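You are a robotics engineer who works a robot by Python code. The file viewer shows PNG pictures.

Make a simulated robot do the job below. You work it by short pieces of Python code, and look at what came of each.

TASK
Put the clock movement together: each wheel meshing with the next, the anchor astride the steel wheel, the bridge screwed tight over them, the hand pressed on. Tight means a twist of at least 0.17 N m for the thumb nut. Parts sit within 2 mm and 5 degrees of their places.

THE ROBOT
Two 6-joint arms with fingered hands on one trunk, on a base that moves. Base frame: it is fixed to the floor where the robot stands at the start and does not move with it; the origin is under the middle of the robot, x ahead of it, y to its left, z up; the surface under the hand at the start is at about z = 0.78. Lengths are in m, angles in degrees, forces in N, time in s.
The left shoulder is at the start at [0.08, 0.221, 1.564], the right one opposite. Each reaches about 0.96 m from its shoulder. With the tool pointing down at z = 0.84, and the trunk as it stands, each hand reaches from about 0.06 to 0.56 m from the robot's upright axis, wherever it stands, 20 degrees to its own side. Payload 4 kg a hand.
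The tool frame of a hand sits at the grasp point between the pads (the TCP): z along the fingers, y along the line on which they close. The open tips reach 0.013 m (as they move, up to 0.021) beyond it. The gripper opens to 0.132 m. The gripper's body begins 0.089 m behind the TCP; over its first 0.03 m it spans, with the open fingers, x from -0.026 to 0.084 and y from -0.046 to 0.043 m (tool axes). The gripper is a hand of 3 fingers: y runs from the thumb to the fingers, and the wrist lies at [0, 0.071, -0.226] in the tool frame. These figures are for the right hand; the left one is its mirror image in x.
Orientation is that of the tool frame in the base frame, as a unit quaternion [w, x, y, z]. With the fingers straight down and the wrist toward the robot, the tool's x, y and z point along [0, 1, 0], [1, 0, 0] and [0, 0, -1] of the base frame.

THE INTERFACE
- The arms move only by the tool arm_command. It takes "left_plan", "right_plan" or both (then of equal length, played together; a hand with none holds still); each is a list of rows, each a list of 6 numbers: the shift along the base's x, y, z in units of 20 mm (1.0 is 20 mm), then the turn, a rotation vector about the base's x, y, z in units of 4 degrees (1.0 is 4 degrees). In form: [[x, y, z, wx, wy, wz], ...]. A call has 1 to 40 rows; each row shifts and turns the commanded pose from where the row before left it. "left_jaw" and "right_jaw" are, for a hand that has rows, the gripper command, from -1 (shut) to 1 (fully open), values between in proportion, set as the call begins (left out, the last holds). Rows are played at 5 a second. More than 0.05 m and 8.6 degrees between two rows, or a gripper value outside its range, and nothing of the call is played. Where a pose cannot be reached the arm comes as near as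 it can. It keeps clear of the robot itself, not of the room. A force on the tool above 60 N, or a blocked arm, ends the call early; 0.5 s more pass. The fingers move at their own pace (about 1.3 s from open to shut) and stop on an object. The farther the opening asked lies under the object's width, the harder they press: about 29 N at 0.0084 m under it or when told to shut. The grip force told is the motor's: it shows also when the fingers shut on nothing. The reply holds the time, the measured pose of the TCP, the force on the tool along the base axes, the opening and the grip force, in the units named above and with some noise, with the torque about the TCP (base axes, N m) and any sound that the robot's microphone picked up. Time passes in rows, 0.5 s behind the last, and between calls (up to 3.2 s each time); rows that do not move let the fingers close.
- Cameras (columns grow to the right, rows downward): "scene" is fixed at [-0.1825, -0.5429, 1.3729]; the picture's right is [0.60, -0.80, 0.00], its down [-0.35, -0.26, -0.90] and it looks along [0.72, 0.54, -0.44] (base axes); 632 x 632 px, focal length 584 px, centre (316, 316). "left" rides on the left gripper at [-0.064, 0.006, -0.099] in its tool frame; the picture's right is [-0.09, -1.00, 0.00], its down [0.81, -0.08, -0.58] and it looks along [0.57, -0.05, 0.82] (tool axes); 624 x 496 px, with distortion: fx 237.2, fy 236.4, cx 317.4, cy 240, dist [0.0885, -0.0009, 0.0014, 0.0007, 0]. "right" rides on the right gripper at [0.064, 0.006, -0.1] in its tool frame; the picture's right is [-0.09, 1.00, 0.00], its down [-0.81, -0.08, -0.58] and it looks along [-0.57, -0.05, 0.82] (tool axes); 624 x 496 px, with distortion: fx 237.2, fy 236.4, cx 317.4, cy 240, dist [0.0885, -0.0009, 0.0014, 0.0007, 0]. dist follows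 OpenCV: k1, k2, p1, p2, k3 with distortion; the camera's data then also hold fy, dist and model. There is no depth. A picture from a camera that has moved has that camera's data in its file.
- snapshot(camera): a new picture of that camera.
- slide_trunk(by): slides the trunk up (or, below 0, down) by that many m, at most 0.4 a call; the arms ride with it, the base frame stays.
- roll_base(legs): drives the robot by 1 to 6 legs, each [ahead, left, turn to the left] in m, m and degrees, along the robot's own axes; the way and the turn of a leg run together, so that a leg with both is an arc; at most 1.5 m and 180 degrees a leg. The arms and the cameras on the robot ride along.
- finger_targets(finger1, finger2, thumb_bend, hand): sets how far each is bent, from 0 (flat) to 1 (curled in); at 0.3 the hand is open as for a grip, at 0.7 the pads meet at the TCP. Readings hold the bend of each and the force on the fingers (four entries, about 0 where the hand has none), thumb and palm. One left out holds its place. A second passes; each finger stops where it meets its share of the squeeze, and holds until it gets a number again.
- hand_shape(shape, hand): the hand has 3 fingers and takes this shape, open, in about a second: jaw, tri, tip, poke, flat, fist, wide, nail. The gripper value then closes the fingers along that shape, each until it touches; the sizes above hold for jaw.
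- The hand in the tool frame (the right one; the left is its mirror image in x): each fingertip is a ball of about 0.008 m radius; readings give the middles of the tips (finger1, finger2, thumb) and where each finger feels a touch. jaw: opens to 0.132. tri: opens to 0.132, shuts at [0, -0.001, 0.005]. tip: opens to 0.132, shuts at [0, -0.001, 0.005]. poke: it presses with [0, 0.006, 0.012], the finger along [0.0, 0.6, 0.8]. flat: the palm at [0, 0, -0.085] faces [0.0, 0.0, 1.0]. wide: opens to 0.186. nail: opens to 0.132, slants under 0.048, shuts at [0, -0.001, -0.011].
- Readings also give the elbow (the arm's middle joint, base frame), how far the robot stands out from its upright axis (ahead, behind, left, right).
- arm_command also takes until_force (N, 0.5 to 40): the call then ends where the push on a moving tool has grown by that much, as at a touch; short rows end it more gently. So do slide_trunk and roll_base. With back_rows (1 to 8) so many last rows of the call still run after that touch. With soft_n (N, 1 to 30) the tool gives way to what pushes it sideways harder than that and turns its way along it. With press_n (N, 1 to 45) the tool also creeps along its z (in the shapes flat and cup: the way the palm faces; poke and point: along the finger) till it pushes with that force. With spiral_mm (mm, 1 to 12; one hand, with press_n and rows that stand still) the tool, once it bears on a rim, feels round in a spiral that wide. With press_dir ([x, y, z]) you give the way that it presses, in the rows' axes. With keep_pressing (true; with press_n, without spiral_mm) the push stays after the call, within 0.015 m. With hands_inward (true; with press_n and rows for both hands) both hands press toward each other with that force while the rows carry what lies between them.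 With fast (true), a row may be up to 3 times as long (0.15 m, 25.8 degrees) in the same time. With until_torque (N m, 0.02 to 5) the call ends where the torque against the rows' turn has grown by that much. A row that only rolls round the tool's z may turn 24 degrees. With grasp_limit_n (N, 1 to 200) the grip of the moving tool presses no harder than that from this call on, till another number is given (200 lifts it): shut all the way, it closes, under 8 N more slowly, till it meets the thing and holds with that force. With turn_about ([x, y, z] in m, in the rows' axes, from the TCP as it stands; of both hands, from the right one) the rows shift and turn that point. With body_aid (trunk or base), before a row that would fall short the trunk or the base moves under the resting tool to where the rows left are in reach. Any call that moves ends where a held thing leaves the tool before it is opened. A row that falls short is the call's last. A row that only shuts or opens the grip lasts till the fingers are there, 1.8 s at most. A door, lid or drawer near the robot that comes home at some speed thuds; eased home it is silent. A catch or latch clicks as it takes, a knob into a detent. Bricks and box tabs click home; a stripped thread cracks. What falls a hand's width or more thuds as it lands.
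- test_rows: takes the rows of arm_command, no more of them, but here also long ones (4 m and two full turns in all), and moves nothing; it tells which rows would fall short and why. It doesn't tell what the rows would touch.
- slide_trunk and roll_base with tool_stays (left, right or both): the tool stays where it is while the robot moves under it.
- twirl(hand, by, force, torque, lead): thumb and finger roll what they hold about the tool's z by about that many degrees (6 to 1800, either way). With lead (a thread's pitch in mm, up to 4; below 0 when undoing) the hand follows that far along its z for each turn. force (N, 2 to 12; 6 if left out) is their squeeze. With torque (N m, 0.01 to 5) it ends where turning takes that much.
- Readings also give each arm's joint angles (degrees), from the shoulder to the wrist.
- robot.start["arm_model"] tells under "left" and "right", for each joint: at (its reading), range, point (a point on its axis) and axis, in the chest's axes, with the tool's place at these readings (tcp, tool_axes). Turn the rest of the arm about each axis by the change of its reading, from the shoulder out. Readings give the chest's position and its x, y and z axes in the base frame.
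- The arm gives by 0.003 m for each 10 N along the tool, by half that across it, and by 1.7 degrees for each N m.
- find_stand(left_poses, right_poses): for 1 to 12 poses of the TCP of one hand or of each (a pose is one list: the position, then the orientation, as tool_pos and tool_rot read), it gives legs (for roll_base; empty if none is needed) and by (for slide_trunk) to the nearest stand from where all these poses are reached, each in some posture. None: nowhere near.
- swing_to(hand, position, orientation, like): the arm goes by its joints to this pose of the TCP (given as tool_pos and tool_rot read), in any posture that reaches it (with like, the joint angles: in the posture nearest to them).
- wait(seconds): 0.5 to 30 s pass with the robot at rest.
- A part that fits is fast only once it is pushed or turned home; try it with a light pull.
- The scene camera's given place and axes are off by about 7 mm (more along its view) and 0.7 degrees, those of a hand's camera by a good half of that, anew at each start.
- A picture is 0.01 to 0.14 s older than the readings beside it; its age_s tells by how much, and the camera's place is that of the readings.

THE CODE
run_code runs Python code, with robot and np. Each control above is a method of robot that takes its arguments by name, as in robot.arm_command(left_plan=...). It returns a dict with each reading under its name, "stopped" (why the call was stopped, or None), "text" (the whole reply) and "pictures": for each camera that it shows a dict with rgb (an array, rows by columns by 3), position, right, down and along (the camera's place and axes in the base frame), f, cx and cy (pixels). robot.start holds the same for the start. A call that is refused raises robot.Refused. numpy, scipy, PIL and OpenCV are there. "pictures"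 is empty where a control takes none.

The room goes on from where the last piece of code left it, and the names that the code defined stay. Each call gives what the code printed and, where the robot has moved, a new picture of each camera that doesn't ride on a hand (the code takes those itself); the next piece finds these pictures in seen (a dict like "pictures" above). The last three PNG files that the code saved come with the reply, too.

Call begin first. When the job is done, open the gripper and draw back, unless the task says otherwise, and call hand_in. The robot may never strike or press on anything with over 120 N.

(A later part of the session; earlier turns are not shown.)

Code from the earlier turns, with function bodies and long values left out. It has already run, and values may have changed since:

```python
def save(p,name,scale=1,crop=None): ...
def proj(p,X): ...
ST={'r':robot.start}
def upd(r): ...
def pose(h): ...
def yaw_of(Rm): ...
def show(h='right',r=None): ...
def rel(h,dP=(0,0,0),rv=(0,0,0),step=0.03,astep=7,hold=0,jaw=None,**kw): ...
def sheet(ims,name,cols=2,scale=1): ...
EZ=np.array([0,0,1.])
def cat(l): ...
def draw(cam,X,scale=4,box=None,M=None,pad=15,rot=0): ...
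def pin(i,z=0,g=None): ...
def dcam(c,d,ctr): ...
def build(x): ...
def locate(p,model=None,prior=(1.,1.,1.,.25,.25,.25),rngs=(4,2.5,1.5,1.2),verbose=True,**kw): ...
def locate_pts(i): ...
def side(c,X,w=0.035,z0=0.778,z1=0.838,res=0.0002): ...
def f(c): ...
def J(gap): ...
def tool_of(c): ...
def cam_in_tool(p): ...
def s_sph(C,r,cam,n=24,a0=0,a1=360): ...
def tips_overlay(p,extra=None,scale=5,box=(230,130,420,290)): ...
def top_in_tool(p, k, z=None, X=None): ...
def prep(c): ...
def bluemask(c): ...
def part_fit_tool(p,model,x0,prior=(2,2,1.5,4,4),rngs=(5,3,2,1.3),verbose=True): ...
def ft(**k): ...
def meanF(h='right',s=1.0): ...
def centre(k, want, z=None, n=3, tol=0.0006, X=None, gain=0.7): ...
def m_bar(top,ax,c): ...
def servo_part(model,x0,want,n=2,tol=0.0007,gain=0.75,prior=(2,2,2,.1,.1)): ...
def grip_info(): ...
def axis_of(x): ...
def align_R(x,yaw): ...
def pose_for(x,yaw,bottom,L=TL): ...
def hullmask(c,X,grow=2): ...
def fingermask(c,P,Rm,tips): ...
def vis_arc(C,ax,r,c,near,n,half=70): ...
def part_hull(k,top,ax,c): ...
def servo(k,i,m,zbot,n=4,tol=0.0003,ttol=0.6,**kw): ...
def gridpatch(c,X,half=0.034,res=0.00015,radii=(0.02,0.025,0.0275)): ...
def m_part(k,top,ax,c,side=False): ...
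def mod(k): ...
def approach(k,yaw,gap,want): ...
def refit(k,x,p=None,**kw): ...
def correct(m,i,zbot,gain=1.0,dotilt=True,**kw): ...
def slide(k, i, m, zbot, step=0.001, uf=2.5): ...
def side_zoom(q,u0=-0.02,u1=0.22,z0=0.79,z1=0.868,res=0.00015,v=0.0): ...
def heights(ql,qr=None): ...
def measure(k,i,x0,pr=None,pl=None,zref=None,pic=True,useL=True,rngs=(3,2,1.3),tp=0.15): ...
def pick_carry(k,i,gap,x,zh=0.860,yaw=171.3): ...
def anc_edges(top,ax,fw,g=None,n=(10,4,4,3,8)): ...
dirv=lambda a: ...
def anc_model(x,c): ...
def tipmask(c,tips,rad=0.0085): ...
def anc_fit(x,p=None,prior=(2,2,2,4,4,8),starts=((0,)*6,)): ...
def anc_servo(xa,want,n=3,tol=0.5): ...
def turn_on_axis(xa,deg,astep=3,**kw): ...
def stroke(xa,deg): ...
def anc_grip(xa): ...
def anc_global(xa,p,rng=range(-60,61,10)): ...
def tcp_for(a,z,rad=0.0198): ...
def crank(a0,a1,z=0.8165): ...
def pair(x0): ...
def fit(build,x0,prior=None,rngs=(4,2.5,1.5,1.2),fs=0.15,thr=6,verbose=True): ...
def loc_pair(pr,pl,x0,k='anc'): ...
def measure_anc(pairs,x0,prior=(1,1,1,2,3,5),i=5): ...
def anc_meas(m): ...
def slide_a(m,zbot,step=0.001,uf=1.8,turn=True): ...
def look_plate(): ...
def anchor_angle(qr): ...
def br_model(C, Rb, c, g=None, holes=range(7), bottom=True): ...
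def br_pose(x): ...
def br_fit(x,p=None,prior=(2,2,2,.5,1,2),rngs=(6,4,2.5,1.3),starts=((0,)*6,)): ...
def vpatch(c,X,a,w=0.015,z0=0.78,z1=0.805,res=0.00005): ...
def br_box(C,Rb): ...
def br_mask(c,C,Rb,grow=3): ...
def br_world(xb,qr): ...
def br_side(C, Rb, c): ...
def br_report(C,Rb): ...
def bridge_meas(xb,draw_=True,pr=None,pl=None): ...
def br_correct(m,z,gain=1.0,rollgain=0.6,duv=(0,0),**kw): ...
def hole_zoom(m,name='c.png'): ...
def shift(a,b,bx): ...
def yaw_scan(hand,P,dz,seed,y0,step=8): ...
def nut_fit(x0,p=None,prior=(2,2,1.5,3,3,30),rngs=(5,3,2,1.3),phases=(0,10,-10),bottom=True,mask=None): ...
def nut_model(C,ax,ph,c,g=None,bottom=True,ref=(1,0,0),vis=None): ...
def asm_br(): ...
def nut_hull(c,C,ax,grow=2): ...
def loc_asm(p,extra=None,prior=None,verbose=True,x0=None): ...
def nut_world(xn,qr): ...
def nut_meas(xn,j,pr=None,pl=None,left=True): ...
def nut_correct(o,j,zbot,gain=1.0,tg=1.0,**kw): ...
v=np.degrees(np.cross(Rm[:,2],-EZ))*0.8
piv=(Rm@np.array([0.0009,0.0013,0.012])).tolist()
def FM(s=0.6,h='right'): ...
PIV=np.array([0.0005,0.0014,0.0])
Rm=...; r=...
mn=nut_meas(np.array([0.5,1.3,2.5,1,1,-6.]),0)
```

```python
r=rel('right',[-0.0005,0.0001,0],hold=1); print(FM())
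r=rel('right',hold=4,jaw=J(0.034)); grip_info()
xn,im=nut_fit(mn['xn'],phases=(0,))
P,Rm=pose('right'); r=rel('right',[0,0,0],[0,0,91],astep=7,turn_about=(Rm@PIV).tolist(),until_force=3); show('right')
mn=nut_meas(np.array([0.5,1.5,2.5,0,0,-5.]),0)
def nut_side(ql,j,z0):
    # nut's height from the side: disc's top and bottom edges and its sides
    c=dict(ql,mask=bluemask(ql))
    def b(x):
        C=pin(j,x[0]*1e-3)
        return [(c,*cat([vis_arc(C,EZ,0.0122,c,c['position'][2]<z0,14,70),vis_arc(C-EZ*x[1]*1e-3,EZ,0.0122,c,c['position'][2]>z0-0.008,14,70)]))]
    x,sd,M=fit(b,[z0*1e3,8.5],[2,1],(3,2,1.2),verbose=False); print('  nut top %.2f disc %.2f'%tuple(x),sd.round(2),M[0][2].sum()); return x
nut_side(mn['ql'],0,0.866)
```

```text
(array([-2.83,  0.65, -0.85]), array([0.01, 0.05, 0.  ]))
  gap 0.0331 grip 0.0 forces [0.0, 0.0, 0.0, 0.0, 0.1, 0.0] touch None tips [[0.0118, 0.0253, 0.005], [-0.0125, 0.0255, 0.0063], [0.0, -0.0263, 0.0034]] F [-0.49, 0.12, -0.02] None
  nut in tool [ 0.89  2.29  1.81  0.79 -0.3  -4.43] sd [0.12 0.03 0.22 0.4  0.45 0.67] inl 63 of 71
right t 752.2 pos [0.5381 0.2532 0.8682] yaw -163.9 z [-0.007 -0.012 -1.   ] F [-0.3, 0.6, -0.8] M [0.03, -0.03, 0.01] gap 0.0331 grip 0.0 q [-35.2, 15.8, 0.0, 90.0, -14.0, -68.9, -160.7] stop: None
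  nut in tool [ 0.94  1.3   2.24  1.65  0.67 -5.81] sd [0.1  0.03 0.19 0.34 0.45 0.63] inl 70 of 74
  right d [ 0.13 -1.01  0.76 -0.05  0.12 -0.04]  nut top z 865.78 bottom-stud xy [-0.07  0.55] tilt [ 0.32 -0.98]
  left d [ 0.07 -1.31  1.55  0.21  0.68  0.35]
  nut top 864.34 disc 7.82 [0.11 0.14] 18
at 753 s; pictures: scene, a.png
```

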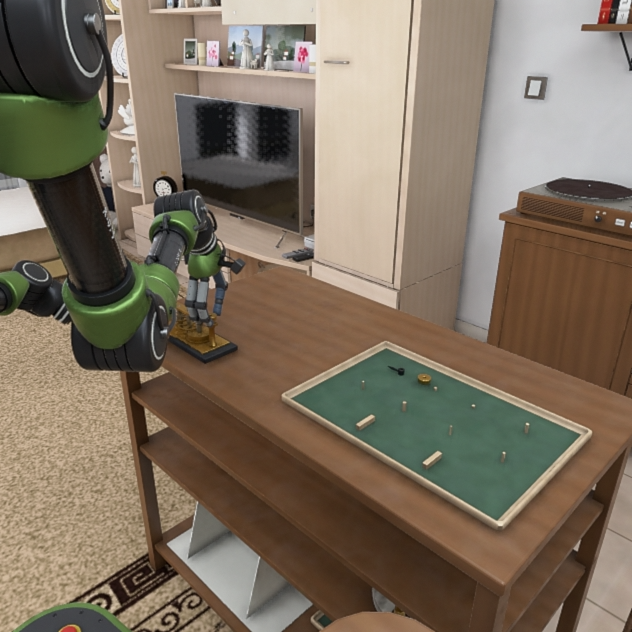

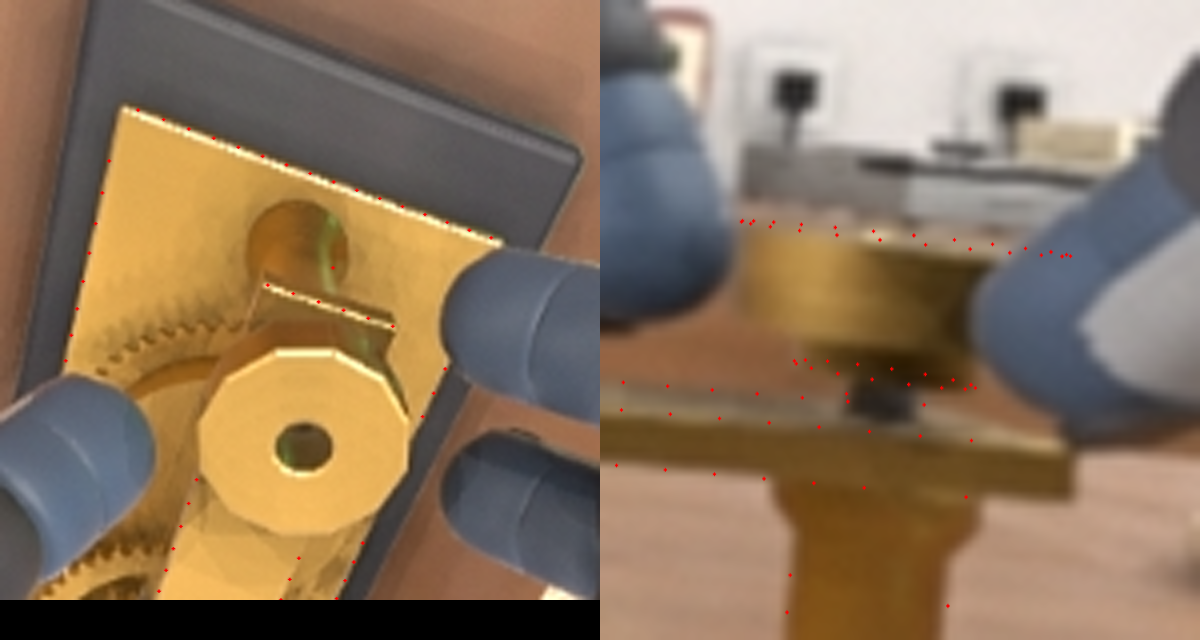

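```python
def centre_nut(xn,want=(1.0,1.7,2.0),tol=0.5,upright=True):
    P,Rm=pose('right'); d=Rm@(xn[:3]-np.array(want))*1e-3; v=np.degrees(np.cross(Rm[:,2],-EZ)) if upright else np.zeros(3)
    if np.abs(d).max()>tol*1e-3 or np.abs(v).max()>0.8:
        rel('right',d,v*0.8,step=0.002,hold=1,until_force=3)
def stroke(deg=90,lim=9,gap=0.012,tq=0.1,pitch=1.5,n=3,verbose=True):
    rel('right',hold=2,jaw=J(0.0225),grasp_limit_n=lim); r=rel('right',hold=4,jaw=J(gap),grasp_limit_n=lim)
    y0=yaw_of(pose('right')[1]); F,M=FM(0.5); log=[F.round(1).tolist()]; stop=None
    for k in range(n):
        P,Rm=pose('right'); d=np.clip(F/9,-0.6,0.6)*1e-3*[1,1,0]+[0,0,-pitch*1e-3*deg/n/360]
        r=rel('right',d,[0,0,-deg/n],astep=5,turn_about=(Rm@PIV).tolist(),until_torque=tq); stop=r['stopped']
        F,M=FM(0.5); log.append(F.round(1).tolist()+[M[2]])
        if stop: break
    dy=(yaw_of(pose('right')[1])-y0+180)%360-180
    print('  turned %.1f'%dy,log,stop or '')
    return dy,stop
def back_to(yaw):
    rel('right',hold=3,jaw=J(0.033)); P,Rm=pose('right'); d=(yaw-yaw_of(Rm)+180)%360-180
    r=rel('right',[0,0,0],[0,0,d],astep=8,turn_about=(Rm@PIV).tolist())
    if r['stopped']: print(r['stopped'])
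PIV=np.array([0.0009,0.0017,0.0])
TURN={0:87.0}; ims=[]
xn=mn['xn']
for k in range(4):
    centre_nut(xn); dy,stop=stroke(); TURN[0]-=dy
    if stop: break
    back_to(196); mn=nut_meas(np.array([1.0,1.7,2.2,0,0,xn[5]]),0); xn=mn['xn']
    ims.append(draw(mn['ql'],pin(0,0.849)[None],6,tuple((proj(mn['ql'],pin(0,0.856))[[0,1,0,1]]+[-25,-35,25,35]).astype(int)),rot=-1))
print(TURN); sheet(ims,'b.png',2)
```

```text
turned -90.0 [[2.4, 0.8, -0.1], [1.2, 0.9, 0.8, np.float64(0.04)], [2.6, -0.2, 0.0, np.float64(0.04)], [-2.0, 0.1, -0.1, np.float64(0.02)]] 
  nut in tool [ 1.23  2.39  2.29  1.36  0.36 -4.94] sd [0.09 0.03 0.18 0.34 0.45 0.62] inl 67 of 74
  right d [ 0.09  0.44  0.35 -0.05  0.17  0.  ]  nut top z 865.56 bottom-stud xy [-0.06  0.39] tilt [ 0.37 -0.79]
  left d [ 0.04 -1.35  1.47  0.2   0.65  0.36]
  turned -89.8 [[2.6, 0.6, -0.1], [1.2, 1.6, 0.1, np.float64(0.05)], [0.2, 1.7, -0.2, np.float64(0.01)], [0.4, 2.2, 0.2, np.float64(0.02)]] 
  nut in tool [ 0.09  1.23  2.47  0.79  0.13 -3.11] sd [0.12 0.03 0.22 0.39 0.45 0.71] inl 62 of 72
  right d [ 0.27 -1.34  0.23 -0.07  0.07 -0.02]  nut top z 865.37 bottom-stud xy [-0.07  0.27] tilt [ 0.51 -0.6 ]
  left d [ 0.13 -1.23  1.58  0.18  0.68  0.31]
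  turned -89.7 [[0.7, -0.6, 0.2], [1.9, -0.6, 0.3, np.float64(0.07)], [-0.2, 0.1, 0.2, np.float64(0.05)], [-1.6, 0.2, -0.4, np.float64(0.06)]] 
  nut in tool [ 1.67  1.74  2.41  0.62 -0.04 -2.51] sd [0.11 0.03 0.21 0.37 0.44 0.67] inl 61 of 72
  right d [ 0.26  1.08  0.5  -0.11  0.17 -0.02]  nut top z 865.21 bottom-stud xy [-0.08  0.19] tilt [ 0.47 -0.31]
  left d [ 0.16 -1.36  1.58  0.21  0.69  0.38]
  turned -89.5 [[1.5, -0.1, 0.1], [0.8, 0.3, 0.0, np.float64(0.04)], [0.4, 0.9, 0.1, np.float64(0.01)], [0.2, 1.6, 0.2, np.float64(0.04)]] 
  nut in tool [ 0.7   1.96  2.54  1.38 -0.3  -1.84] sd [0.11 0.03 0.2  0.37 0.47 0.67] inl 65 of 72
  right d [-0.02  0.12  2.23 -0.06  0.21 -0.06]  nut top z 864.56 bottom-stud xy [-0.15  0.7 ] tilt [ 0.75 -1.28]
  left d [ 0.11 -1.27  1.4   0.19  0.64  0.36]
{0: np.float64(446.06688666566816)}
at 816 s; pictures: scene, a.png, b.png
```

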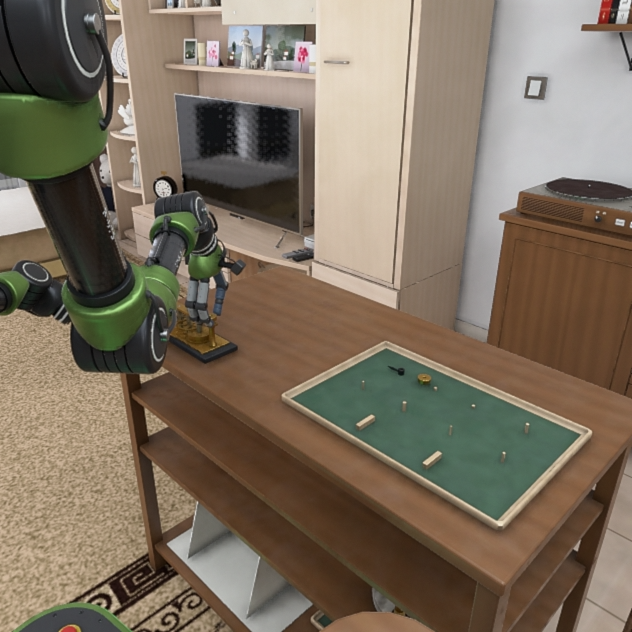

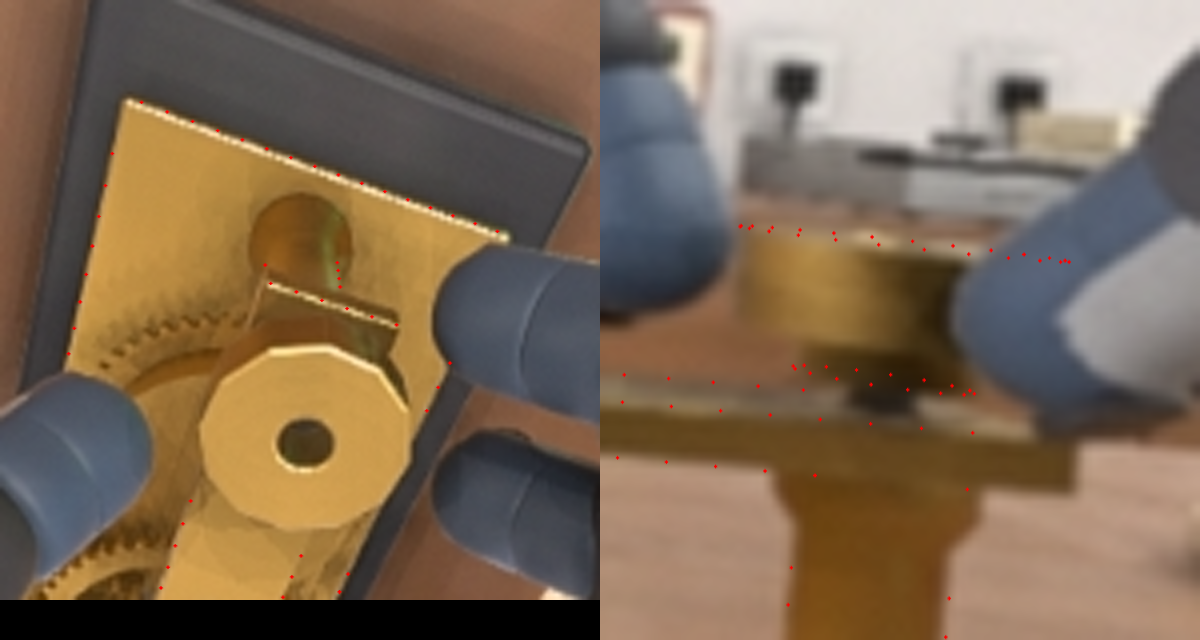

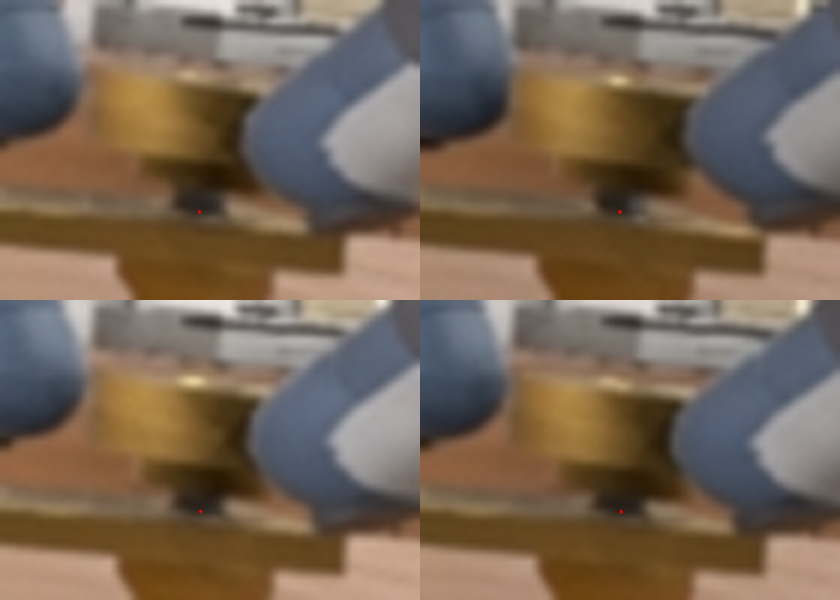

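```python
def stroke(deg=90,lim=9,gap=0.012,tq=0.1,pitch=1.0,n=2,verbose=True):
    r=rel('right',hold=5,jaw=J(gap),grasp_limit_n=lim)
    y0=yaw_of(pose('right')[1]); F=np.array(r['right_mean force']); log=[F.round(1).tolist()]; stop=None
    for k in range(n):
        P,Rm=pose('right'); d=np.clip(F/9,-0.6,0.6)*1e-3*[1,1,0]+[0,0,-pitch*1e-3*deg/n/360]
        r=rel('right',d,[0,0,-deg/n],astep=5,hold=2,turn_about=(Rm@PIV).tolist(),until_torque=tq); stop=r['stopped']
        F=np.array(r.get('right_mean force',r['right_wrist_force'])); log.append(F.round(1).tolist()+[float(r['right_moment'][2])])
        if stop: break
    dy=(yaw_of(pose('right')[1])-y0+180)%360-180
    print('  turned %.1f'%dy,log,stop or '')
    return dy,stop
ims=[]
for k in range(7):
    centre_nut(xn,want=(1.0,1.7,2.2)); dy,stop=stroke(); TURN[0]-=dy
    if stop: break
    back_to(196); mn=nut_meas(np.array([1.0,1.7,2.2,0,0,xn[5]]),0); xn=mn['xn']
    ims.append(draw(mn['ql'],pin(0,0.849)[None],6,tuple((proj(mn['ql'],pin(0,0.856))[[0,1,0,1]]+[-25,-35,25,35]).astype(int)),rot=-1))
print(TURN); sheet(ims,'b.png',3); show('right')
```

```text
turned -90.1 [[0.8, 0.3, 0.2], [2.3, 0.8, -0.2, 0.04], [0.3, 2.3, -0.1, 0.0]] 
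  nut in tool [ 1.33  1.28  2.01  0.72  0.1  -1.3 ] sd [0.11 0.03 0.21 0.38 0.45 0.65] inl 59 of 74
  right d [-1.41 -0.21  1.41 -0.08  0.27 -0.02]  nut top z 864.75 bottom-stud xy [-0.09  0.23] tilt [ 0.31 -0.54]
  left d [ 0.17 -1.38  1.53  0.2   0.67  0.4 ]
  turned -90.2 [[0.0, -0.2, 0.1], [0.4, 1.0, 0.1, -0.02], [-0.4, 2.4, -0.0, 0.02]] 
  nut in tool [ 1.24  1.58  2.77  1.18  0.24 -1.89] sd [0.11 0.03 0.21 0.39 0.47 0.68] inl 61 of 72
  right d [-1.43 -0.1   1.41 -0.1   0.28  0.01]  nut top z 864.09 bottom-stud xy [-0.07  0.58] tilt [ 0.23 -0.93]
  left d [ 0.18 -1.31  1.47  0.19  0.61  0.39]
  turned -90.0 [[1.1, 0.5, 0.0], [-1.0, 0.2, 0.1, 0.04], [-2.2, 0.8, -0.0, -0.01]] 
  nut in tool [ 0.79  1.39  1.5   1.07 -0.14 -2.02] sd [0.11 0.03 0.21 0.38 0.47 0.69] inl 60 of 71
  right d [ 0.43  0.01  1.2  -0.09  0.16  0.04]  nut top z 864.11 bottom-stud xy [-0.01  0.42] tilt [ 0.33 -0.88]
  left d [ 0.23 -1.24  1.53  0.19  0.66  0.34]
  turned -90.1 [[0.3, -0.0, -0.1], [-0.9, 0.2, -0.2, 0.01], [-3.4, 0.0, -0.1, 0.03]] 
  nut in tool [ 1.06  1.65  2.98  0.55  0.09 -3.75] sd [0.12 0.03 0.22 0.39 0.46 0.68] inl 60 of 73
  right d [-0.17  0.24  1.32 -0.12  0.24 -0.06]  nut top z 863.92 bottom-stud xy [-0.09  0.27] tilt [ 0.46 -0.39]
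  left d [ 0.16 -1.23  1.51  0.18  0.63  0.35]
  turned -90.2 [[-0.7, -0.3, -0.1], [-2.9, -0.7, -0.2, 0.01], [-2.9, 0.5, 0.1, 0.02]] 
  nut in tool [ 0.73  2.14  2.61  1.08  0.19 -3.71] sd [0.11 0.03 0.21 0.37 0.45 0.66] inl 63 of 75
  right d [ 0.07  0.84 -0.24 -0.08  0.2  -0.07]  nut top z 863.43 bottom-stud xy [-0.07  0.51] tilt [ 0.29 -1.02]
  left d [ 0.18 -1.17  1.61  0.19  0.72  0.3 ]
  turned -89.9 [[0.9, 0.0, 0.1], [2.2, -0.9, -0.0, 0.03], [-2.0, -0.3, -0.0, 0.06]] 
  nut in tool [ 0.31  2.37  3.15  1.26 -0.41 -3.01] sd [0.1  0.03 0.2  0.36 0.47 0.66] inl 66 of 74
  right d [-0.37 -0.33  0.14 -0.04  0.14 -0.08]  nut top z 863.22 bottom-stud xy [-0.15  0.39] tilt [ 0.66 -1.07]
  left d [ 0.14 -1.28  1.42  0.19  0.63  0.36]
  turned -89.9 [[0.3, -0.0, -0.0], [-0.6, -0.3, 0.7, -0.01], [-0.6, 1.0, 0.3, 0.06]] 
  nut in tool [ 1.1   2.25  2.69  1.13  0.1  -1.63] sd [0.1  0.03 0.19 0.36 0.46 0.66] inl 65 of 75
  right d [-1.49 -0.29  0.69 -0.14  0.21  0.  ]  nut top z 862.95 bottom-stud xy [-0.12  0.5 ] tilt [ 0.52 -0.93]
  left d [ 0.16 -1.24  1.52  0.18  0.64  0.35]
{0: np.float64(1076.592227615189)}
right t 908.8 pos [0.539  0.2535 0.8637] yaw -164.1 z [-0.004  0.001 -1.   ] F [0.4, 0.4, 0.0] M [0.03, 0.0, -0.01] gap 0.0336 grip 0.1 q [-35.0, 15.5, 0.0, 89.8, -13.7, -68.0, -160.4] stop: None
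at 909 s; pictures: scene, a.png, b.png
```

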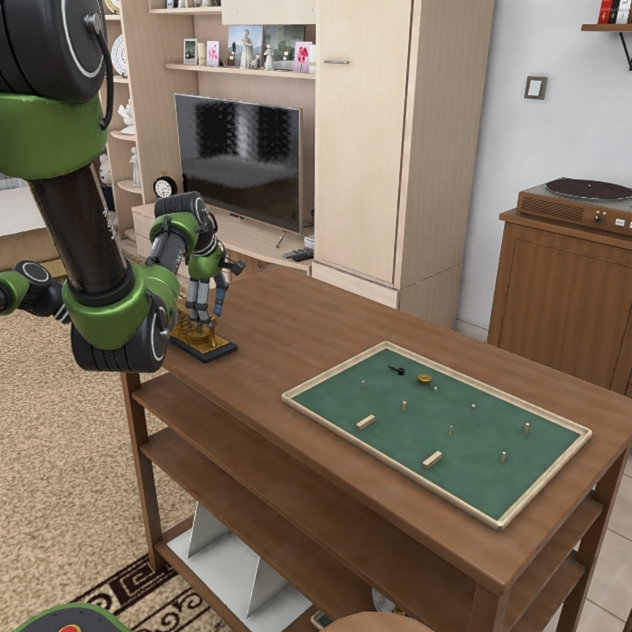

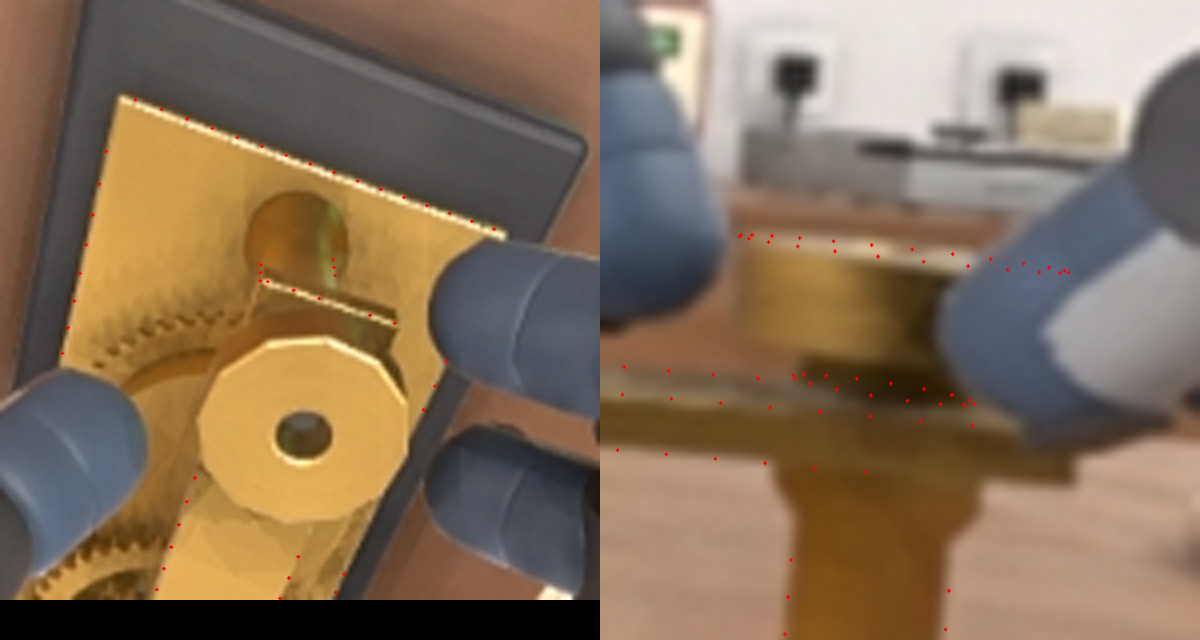

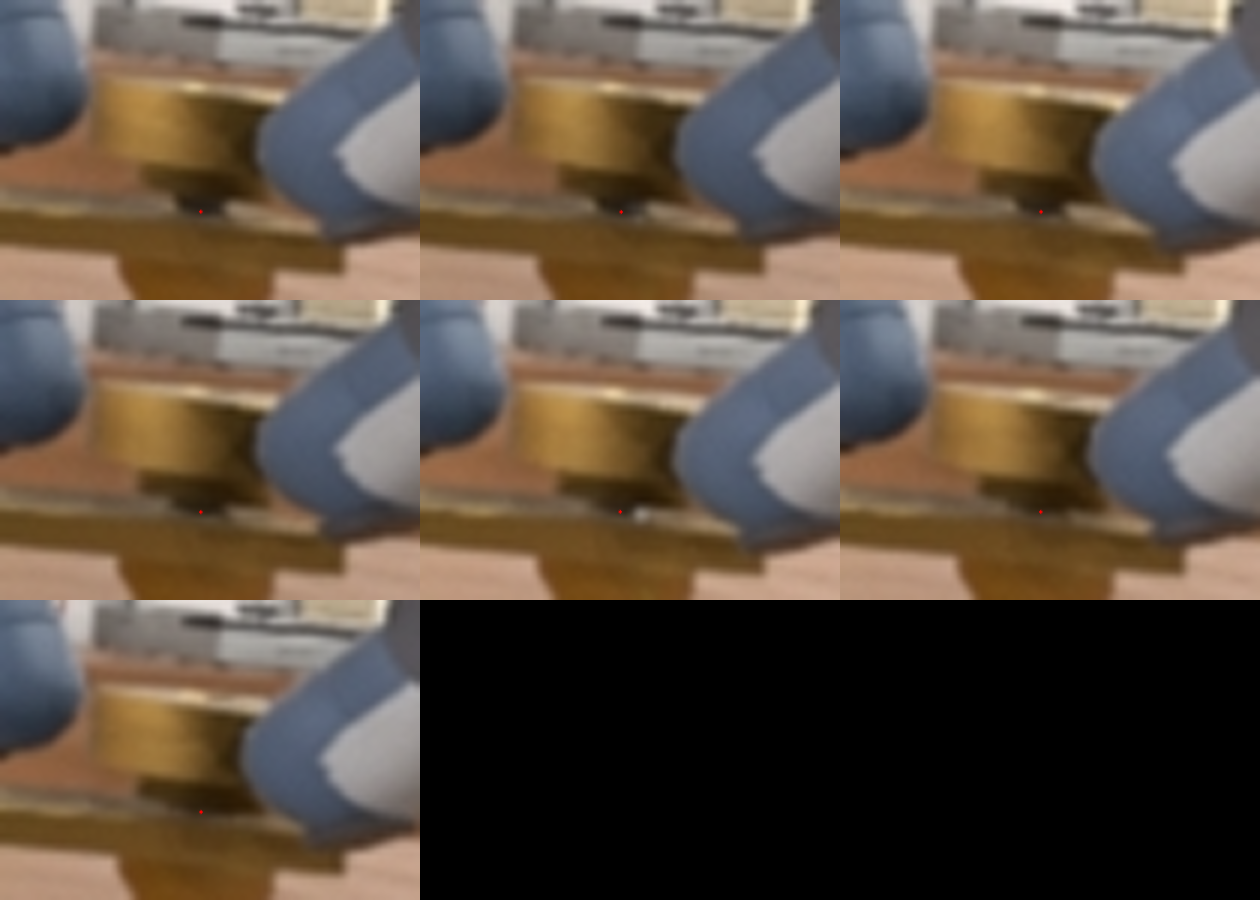

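```python
def stroke(deg=90,lim=9,gap=0.012,tq=0.1,pitch=1.0,n=2,astep=5):
    r=rel('right',hold=5,jaw=J(gap),grasp_limit_n=lim)
    y0=yaw_of(pose('right')[1]); F=np.array(r['right_mean force']); log=[F.round(1).tolist()]; stop=None
    for k in range(n):
        P,Rm=pose('right'); d=np.clip(F/9,-0.6,0.6)*1e-3*[1,1,0]+[0,0,-pitch*1e-3*deg/n/360]
        r=rel('right',d,[0,0,-deg/n],astep=astep,hold=2,turn_about=(Rm@PIV).tolist(),until_torque=tq); stop=r['stopped']
        F=np.array(r.get('right_mean force',r['right_wrist_force'])); log.append(F.round(1).tolist()+[float(r['right_moment'][2])])
        if not stop and r['right_moment'][2]>0.095: stop='torque reading'
        if stop: break
    dy=(yaw_of(pose('right')[1])-y0+180)%360-180
    print('  turned %.1f'%dy,log,stop or '')
    return dy,stop
ims=[]
for k in range(7):
    centre_nut(xn,want=(1.0,1.7,2.2)); ph0=xn[5]; dy,stop=stroke(astep=3,lim=11,tq=0.09); TURN[0]-=dy
    if stop: break
    back_to(196); mn=nut_meas(np.array([1.0,1.7,2.2,0,0,xn[5]]),0); xn=mn['xn']
    ims.append(draw(mn['ql'],pin(0,0.849)[None],6,tuple((proj(mn['ql'],pin(0,0.856))[[0,1,0,1]]+[-25,-35,25,35]).astype(int)),rot=-1))
    if abs((xn[5]-ph0+15)%30-15)>5 or abs(mn['ql']['d'][5]-0.35)>0.4: print('slip or plate moved'); break
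print(TURN); show('right')
if stop: mn=nut_meas(np.array([1.0,1.7,2.2,0,0,xn[5]]),0)
if ims: sheet(ims,'b.png',3)
```

```text
turned -90.1 [[0.6, -0.1, -0.0], [1.9, 0.1, -0.1, 0.02], [1.3, 2.0, 0.2, 0.04]] 
  nut in tool [ 1.33  0.89  1.74  0.64  0.09 -1.58] sd [0.11 0.03 0.2  0.37 0.45 0.69] inl 64 of 76
  right d [ 0.84 -1.52  1.1  -0.08  0.17  0.04]  nut top z 863.11 bottom-stud xy [-0.02  0.05] tilt [ 0.31 -0.34]
  left d [ 0.06 -1.27  1.5   0.19  0.62  0.37]
  turned -89.8 [[1.1, 0.3, 0.1], [0.1, 1.4, -0.2, 0.0], [-2.3, -0.3, 0.2, 0.06]] 
  nut in tool [ 0.79  2.42  2.95  1.41 -0.31 -2.01] sd [0.11 0.03 0.2  0.38 0.48 0.7 ] inl 61 of 75
  right d [-0.21  0.14  1.4  -0.1   0.13 -0.05]  nut top z 862.31 bottom-stud xy [-0.17  0.61] tilt [ 0.65 -1.28]
  left d [ 0.23 -1.28  1.51  0.2   0.72  0.37]
  turned -11.9 [[-0.2, -0.3, 0.0], [-0.2, -3.0, -0.5, 0.06]] stopped in row 6 (right hand): the torque grew by the amount asked; the commanded pose is now the measured one
{0: np.float64(1268.3602850902034)}
right t 944.5 pos [0.5385 0.2511 0.8631] yaw -176.2 z [-0.005 -0.006 -1.   ] F [-0.2, -3.0, -0.5] M [-0.12, -0.01, 0.06] gap 0.017 grip 11.4 q [-36.5, 16.4, 0.0, 88.4, -22.2, -71.6, -147.0] stop: stopped in row 6 (right hand): the torque grew by the amount asked; the commanded pose is now the measured one
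  nut in tool [-0.63  1.29  1.73  2.04  0.4  -4.51] sd [0.15 0.03 0.26 0.45 0.58 0.82] inl 48 of 58
  right d [-0.25 -0.39 -1.35  0.18  0.28  0.15]  nut top z 860.91 bottom-stud xy [0.34 0.81] tilt [ 0.29 -1.91]
  left d [ 0.36 -1.29  1.71  0.22  0.79  0.32]
at 945 s; pictures: scene, a.png, b.png
```

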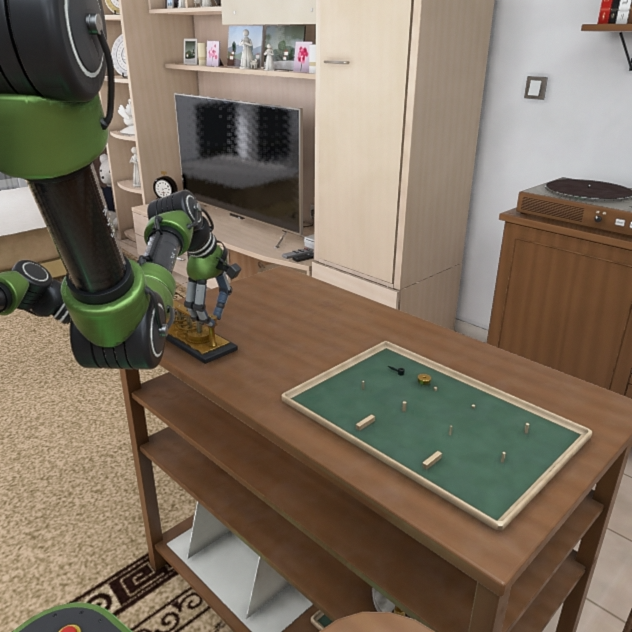

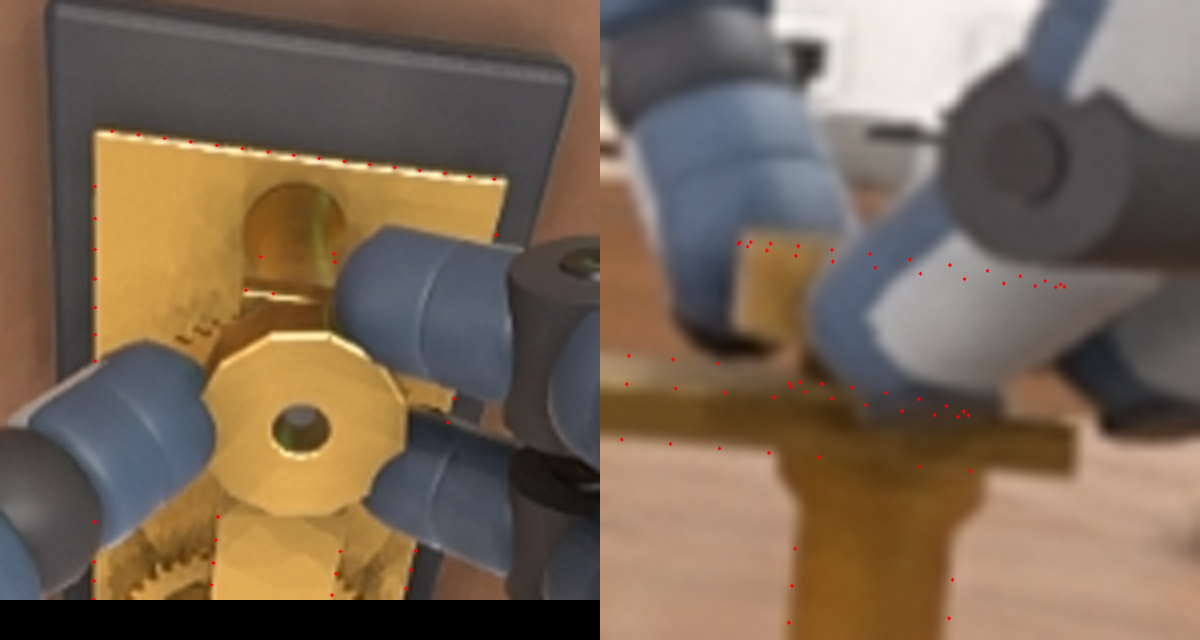

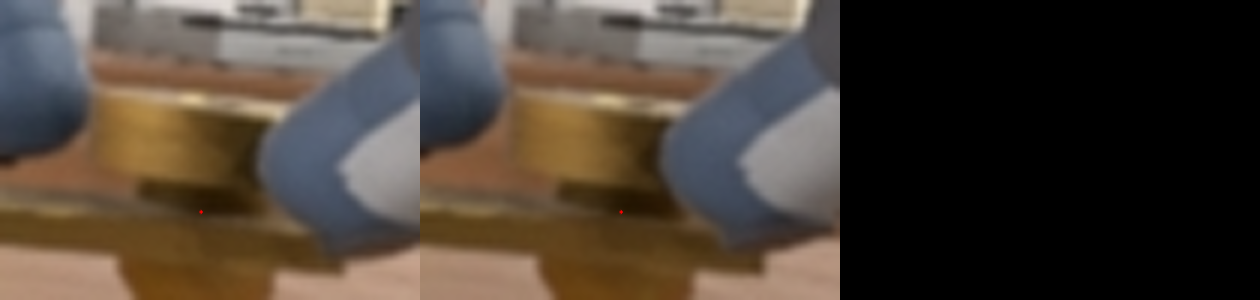

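```python
def avgM(n=6,h='right'):
    Ms=[];Fs=[]
    for k in range(n):
        r=upd(robot.wait(seconds=0.5)); Ms.append(r[h+'_moment']); Fs.append(r[h+'_mean force'])
    return np.mean(Fs,0),np.mean(Ms,0)
F,M=avgM(6); print('held',F.round(2),M.round(3))
back_to(190); F0,M0=avgM(8); print('free',F0.round(2),M0.round(3))
mn=nut_meas(np.array([1.0,1.7,2.2,0,0,xn[5]]),0); xn=mn['xn']; centre_nut(xn,want=(1.0,1.7,1.6),tol=0.3)
xn,_=nut_fit(xn,phases=(0,))
r=rel('right',hold=6,jaw=J(0.008),grasp_limit_n=20); grip_info()
F,M=avgM(4); print('gripped',F.round(2),M.round(3)); xn,im=nut_fit(xn,phases=(0,)); save(im,'b.png')
```

```text
held [ 1.27 -1.99  0.11] [-0.098  0.025  0.078]
free [ 0.05 -0.03  0.03] [-0.002  0.002  0.004]
  nut in tool [ -0.44   0.77   2.22   1.29   0.61 -10.89] sd [0.12 0.03 0.22 0.39 0.46 0.67] inl 67 of 75
  right d [-0.41 -0.13  0.51  0.2   0.25  0.16]  nut top z 861.15 bottom-stud xy [0.33 0.64] tilt [ 0.11 -1.37]
  left d [ 0.35 -1.36  1.68  0.22  0.8   0.33]
  nut in tool [  1.24   2.1    0.73   0.83   0.59 -10.22] sd [0.1  0.03 0.18 0.33 0.42 0.62] inl 66 of 79
  gap 0.0184 grip 19.4 forces [8.5, 7.7, 0.0, 0.0, 17.5, 0.1] touch [[0.0083, 0.0113, 0.0047], [-0.0064, 0.0103, 0.0037], [-0.001, -0.0091, 0.0027]] tips [[0.013, 0.0149, 0.0049], [-0.0121, 0.0136, 0.0042], [0.0, -0.0167, 0.0019]] F [1.21, -0.07, 0.14] None
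gripped [ 2.2  -0.96  0.04] [-0.038  0.042 -0.008]
  nut in tool [  1.42   2.11  -0.5    0.37   0.72 -11.  ] sd [0.12 0.03 0.22 0.35 0.5  0.77] inl 50 of 61
at 961 s; pictures: scene, a.png, b.png
```

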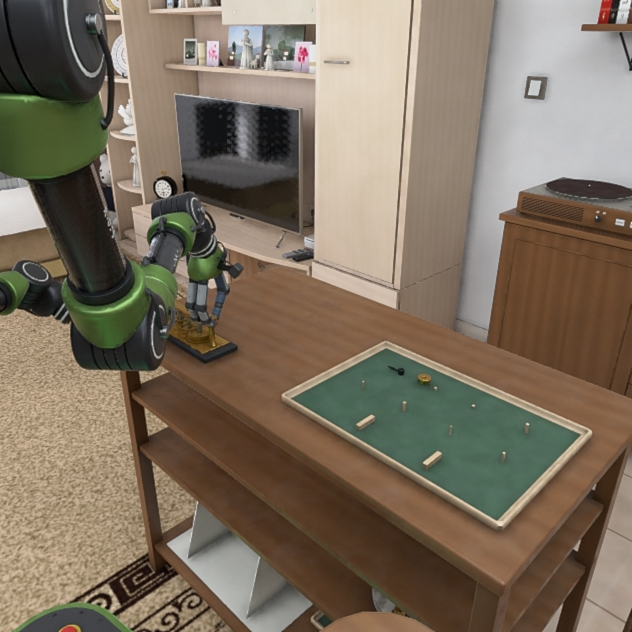

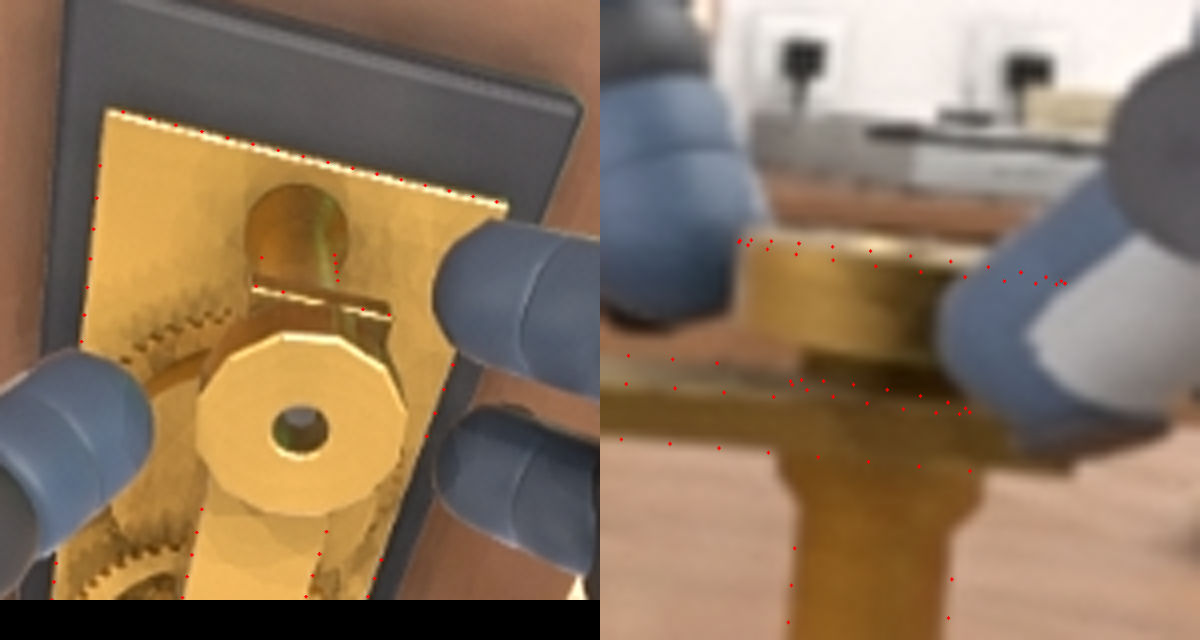

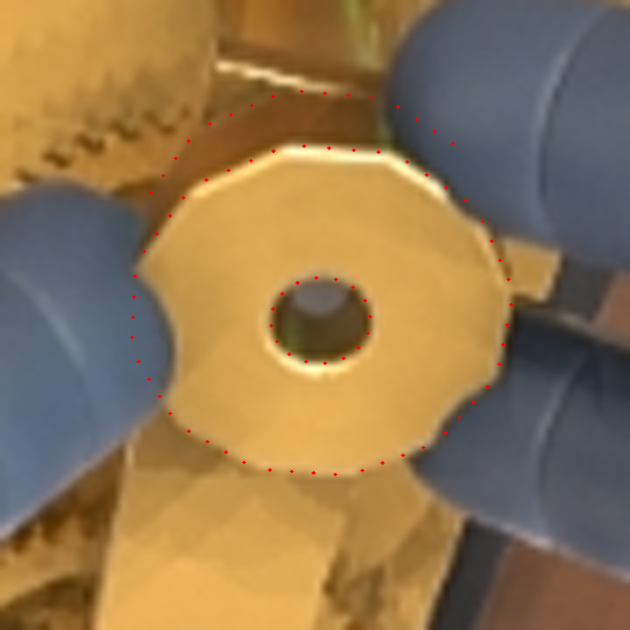

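```python
def tighten(goal=0.235,stepdeg=2.0,nmax=16,h='right',piv=None,M0=0.0):
    piv=PIV if piv is None else piv; F=np.zeros(3); log=[]
    for k in range(nmax):
        P,Rm=pose(h); d=np.clip(F/12,-0.4,0.4)*1e-3*[1,1,0.5]
        r=rel(h,d,[0,0,-stepdeg],astep=1.0,turn_about=(Rm@piv).tolist())
        F,M=avgM(3,h); y=yaw_of(pose(h)[1])%360
        print('  yaw %.1f'%y,'F',F.round(1),'Mz %.3f'%(M[2]-M0),ST['r'][h+'_finger forces'],r['stopped'] or '',[l for l in r['text'].split('\n') if 'sound' in l or 'heard' in l or 'microph' in l])
        log.append((y,M[2]-M0))
        if M[2]-M0>goal or r['stopped']: break
    return log
lg=tighten(nmax=6)
mn=nut_meas(xn,0); xn=mn['xn']
```

```text
yaw 188.2 F [-0.1  1.3  0.3] Mz 0.007 [9.0, 8.3, 0.0, 0.0, 15.9, 0.0]  []
  yaw 186.3 F [ 2.  -0.8 -2.2] Mz 0.013 [9.5, 7.3, 0.0, 0.0, 16.3, 0.0]  []
  yaw 184.3 F [-0.1 -3.3 -0.3] Mz 0.023 [10.9, 7.4, 0.1, 0.0, 15.5, 0.0]  []
  yaw 182.4 F [ 0.2  0.6 -0.3] Mz 0.023 [9.2, 8.7, 0.0, 0.1, 15.6, 0.0]  []
  yaw 180.2 F [-1.5 -2.  -0.2] Mz 0.033 [11.6, 7.7, 0.0, 0.1, 15.3, 0.0]  []
  yaw 178.1 F [ 1.8 -1.4 -0.3] Mz 0.037 [10.2, 7.7, 0.0, 0.0, 17.0, 0.1]  []
  nut in tool [ 1.01  1.52  1.16  1.26  0.63 -7.66] sd [0.12 0.03 0.22 0.37 0.52 0.76] inl 47 of 60
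  right d [ 0.22 -0.4  -0.31  0.03 -0.11 -0.07]  nut top z 861.07 bottom-stud xy [-0.32  0.73] tilt [-0.72 -1.16]
  left d [ 0.26 -1.47  1.58  0.25  0.77  0.45]
at 977 s; pictures: scene, a.png
```

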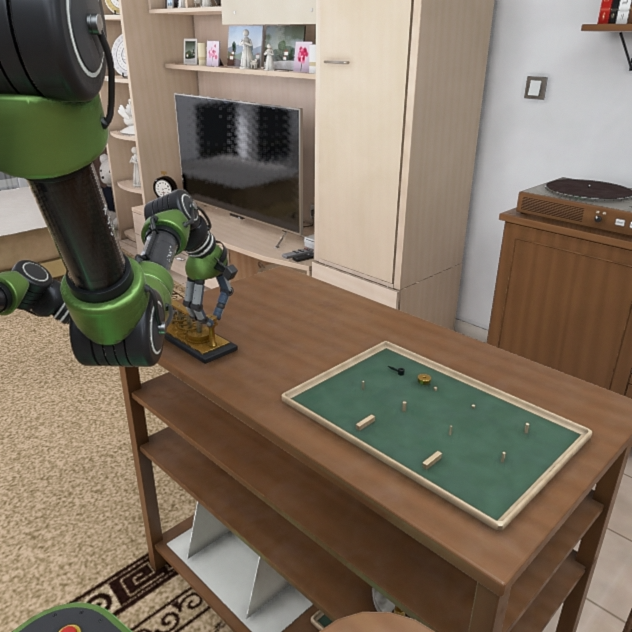

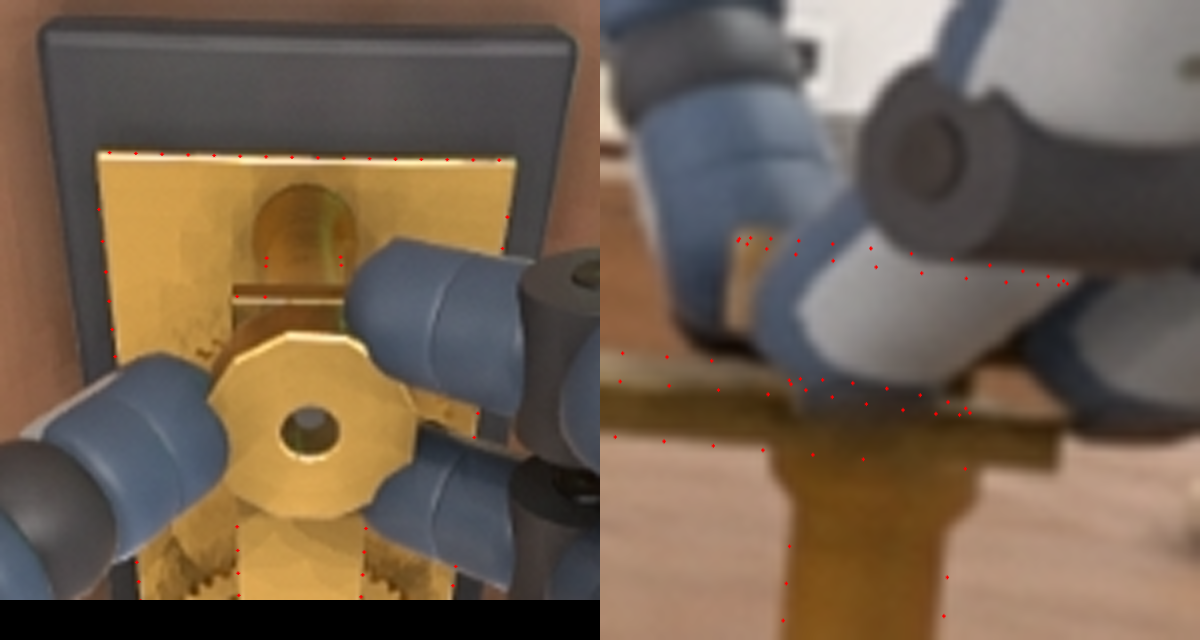

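```python
lg=tighten(stepdeg=4,nmax=8)
mn=nut_meas(xn,0); xn=mn['xn']
```

```text
yaw 174.3 F [ 0.6  1.  -0.4] Mz 0.017 [9.7, 8.9, 0.0, 0.0, 16.0, 0.1]  []
  yaw 170.2 F [ 0.4  1.3 -0.5] Mz 0.003 [10.0, 9.0, 0.0, 0.1, 15.7, 0.0]  []
  yaw 166.4 F [ 0.7  1.4 -0.4] Mz 0.033 [9.8, 9.3, 0.1, 0.1, 16.0, 0.1]  []
  yaw 162.3 F [ 2.3 -1.3  0. ] Mz 0.087 [9.6, 8.8, 0.0, 0.0, 17.6, 0.0]  []
  yaw 158.2 F [-0.6 -3.1  0.1] Mz 0.190 [9.0, 11.3, 0.0, 0.1, 17.2, 0.1]  []
  yaw 154.4 F [-0.8 -2.3  0.1] Mz 0.233 [7.7, 11.8, 0.1, 0.0, 16.3, 0.0]  []
  yaw 150.5 F [-3.  -2.   0.2] Mz 0.297 [6.4, 14.2, 0.0, 0.1, 15.5, 0.0]  []
  nut in tool [ 0.12  1.55  0.09 -0.94  0.47 -6.36] sd [0.22 0.04 0.38 0.5  0.64 1.01] inl 39 of 51
  right d [ 1.05 -0.39 -0.36  0.17 -0.16  0.13]  nut top z 862.88 bottom-stud xy [-0.69 -0.85] tilt [0.23 1.02]
  left d [ 0.33 -1.34  1.49  0.2   0.72  0.37]
at 996 s; pictures: scene, a.png
```

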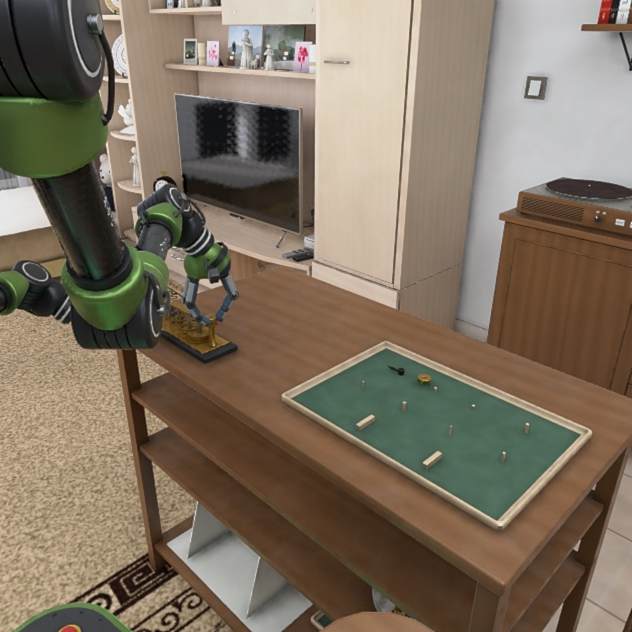

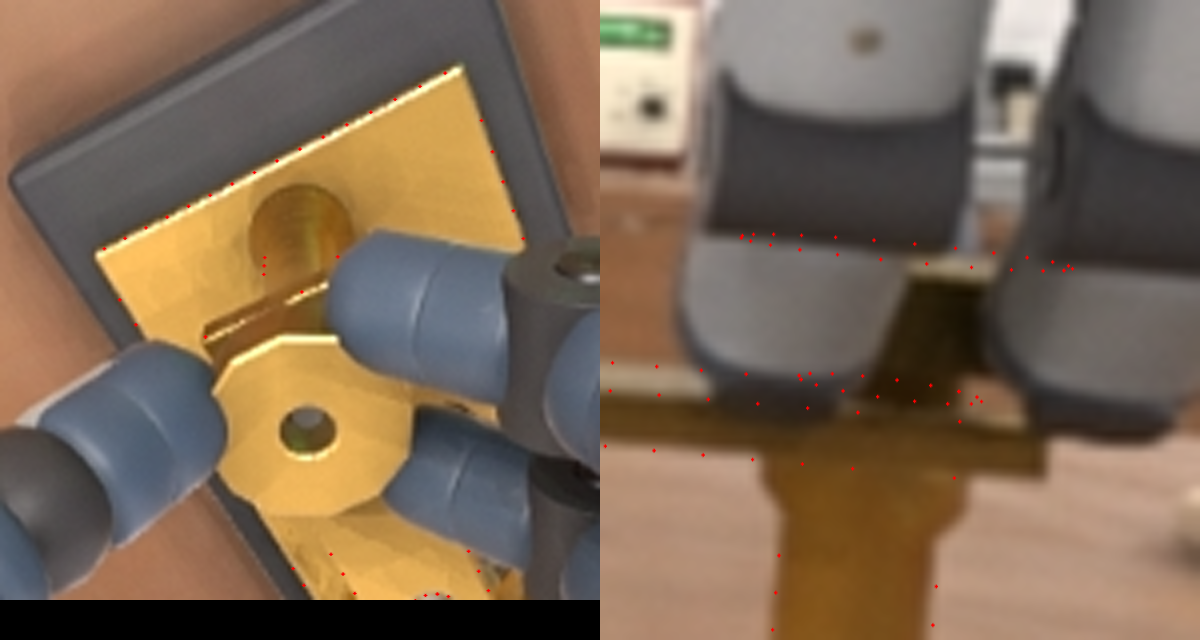

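```python
print(ST['r']['right_touch'],ST['r']['right_fingertips'])
def wphase(xn): return (yaw_of(pose('right')[1])+xn[5])%30
print('held phase',wphase(xn))
rel('right',hold=4,jaw=J(0.033)); xn,im=nut_fit(np.array([1,1.7,1,0,0,xn[5]])); print('free phase',wphase(xn)); show('right')
rel('right',[0,0,0.0008]); back_to(200); mn=nut_meas(np.array([1.0,1.7,2.2,0,0,0]),0); xn,_=nut_fit(mn['xn']); print('free phase',wphase(xn)); show('right'); save(im,'b.png')
```

```text
[[0.0069, 0.0098, 0.0036], [-0.0141, 0.0152, 0.0131], [-0.0001, -0.0107, 0.0034]] [[0.0121, 0.0121, 0.0033], [-0.0119, 0.0176, 0.0058], [0.0, -0.0162, 0.0028]]
held phase 24.15183339381869
  nut in tool [ 0.67  2.35  1.91  1.1   0.01 -6.65] sd [0.11 0.03 0.21 0.41 0.43 0.71] inl 58 of 74
free phase 23.447004010189602
right t 999.2 pos [0.5401 0.2507 0.8633] yaw 150.1 z [ 0.  0. -1.] F [-0.2, 0.6, -0.1] M [0.0, 0.02, 0.02] gap 0.0325 grip 0.0 q [-39.4, 21.1, 0.0, 81.3, -37.7, -86.9, -114.3] stop: None
  nut in tool [ 0.98  2.18  2.35  1.61 -0.31  3.86] sd [0.11 0.03 0.2  0.37 0.46 0.66] inl 64 of 75
  right d [-1.08 -0.79 -0.94  0.06 -0.33 -0.07]  nut top z 861.51 bottom-stud xy [-0.87  0.58] tilt [ 0.25 -1.2 ]
  left d [ 1.39 -1.18  1.48  0.32  0.82  0.48]
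  nut in tool [ 1.08  2.26  2.24  1.22 -0.51  3.7 ] sd [0.1  0.03 0.19 0.35 0.44 0.67] inl 63 of 79
free phase 23.74041390400936
right t 1003.3 pos [0.5399 0.254  0.8644] yaw -160.0 z [ 0.006 -0.002 -1.   ] F [-0.9, -0.3, -0.2] M [-0.01, 0.01, -0.02] gap 0.0325 grip 0.1 q [-34.6, 15.0, 0.0, 90.3, -11.0, -66.8, -165.1] stop: None
at 1003 s; pictures: scene, a.png, b.png
```

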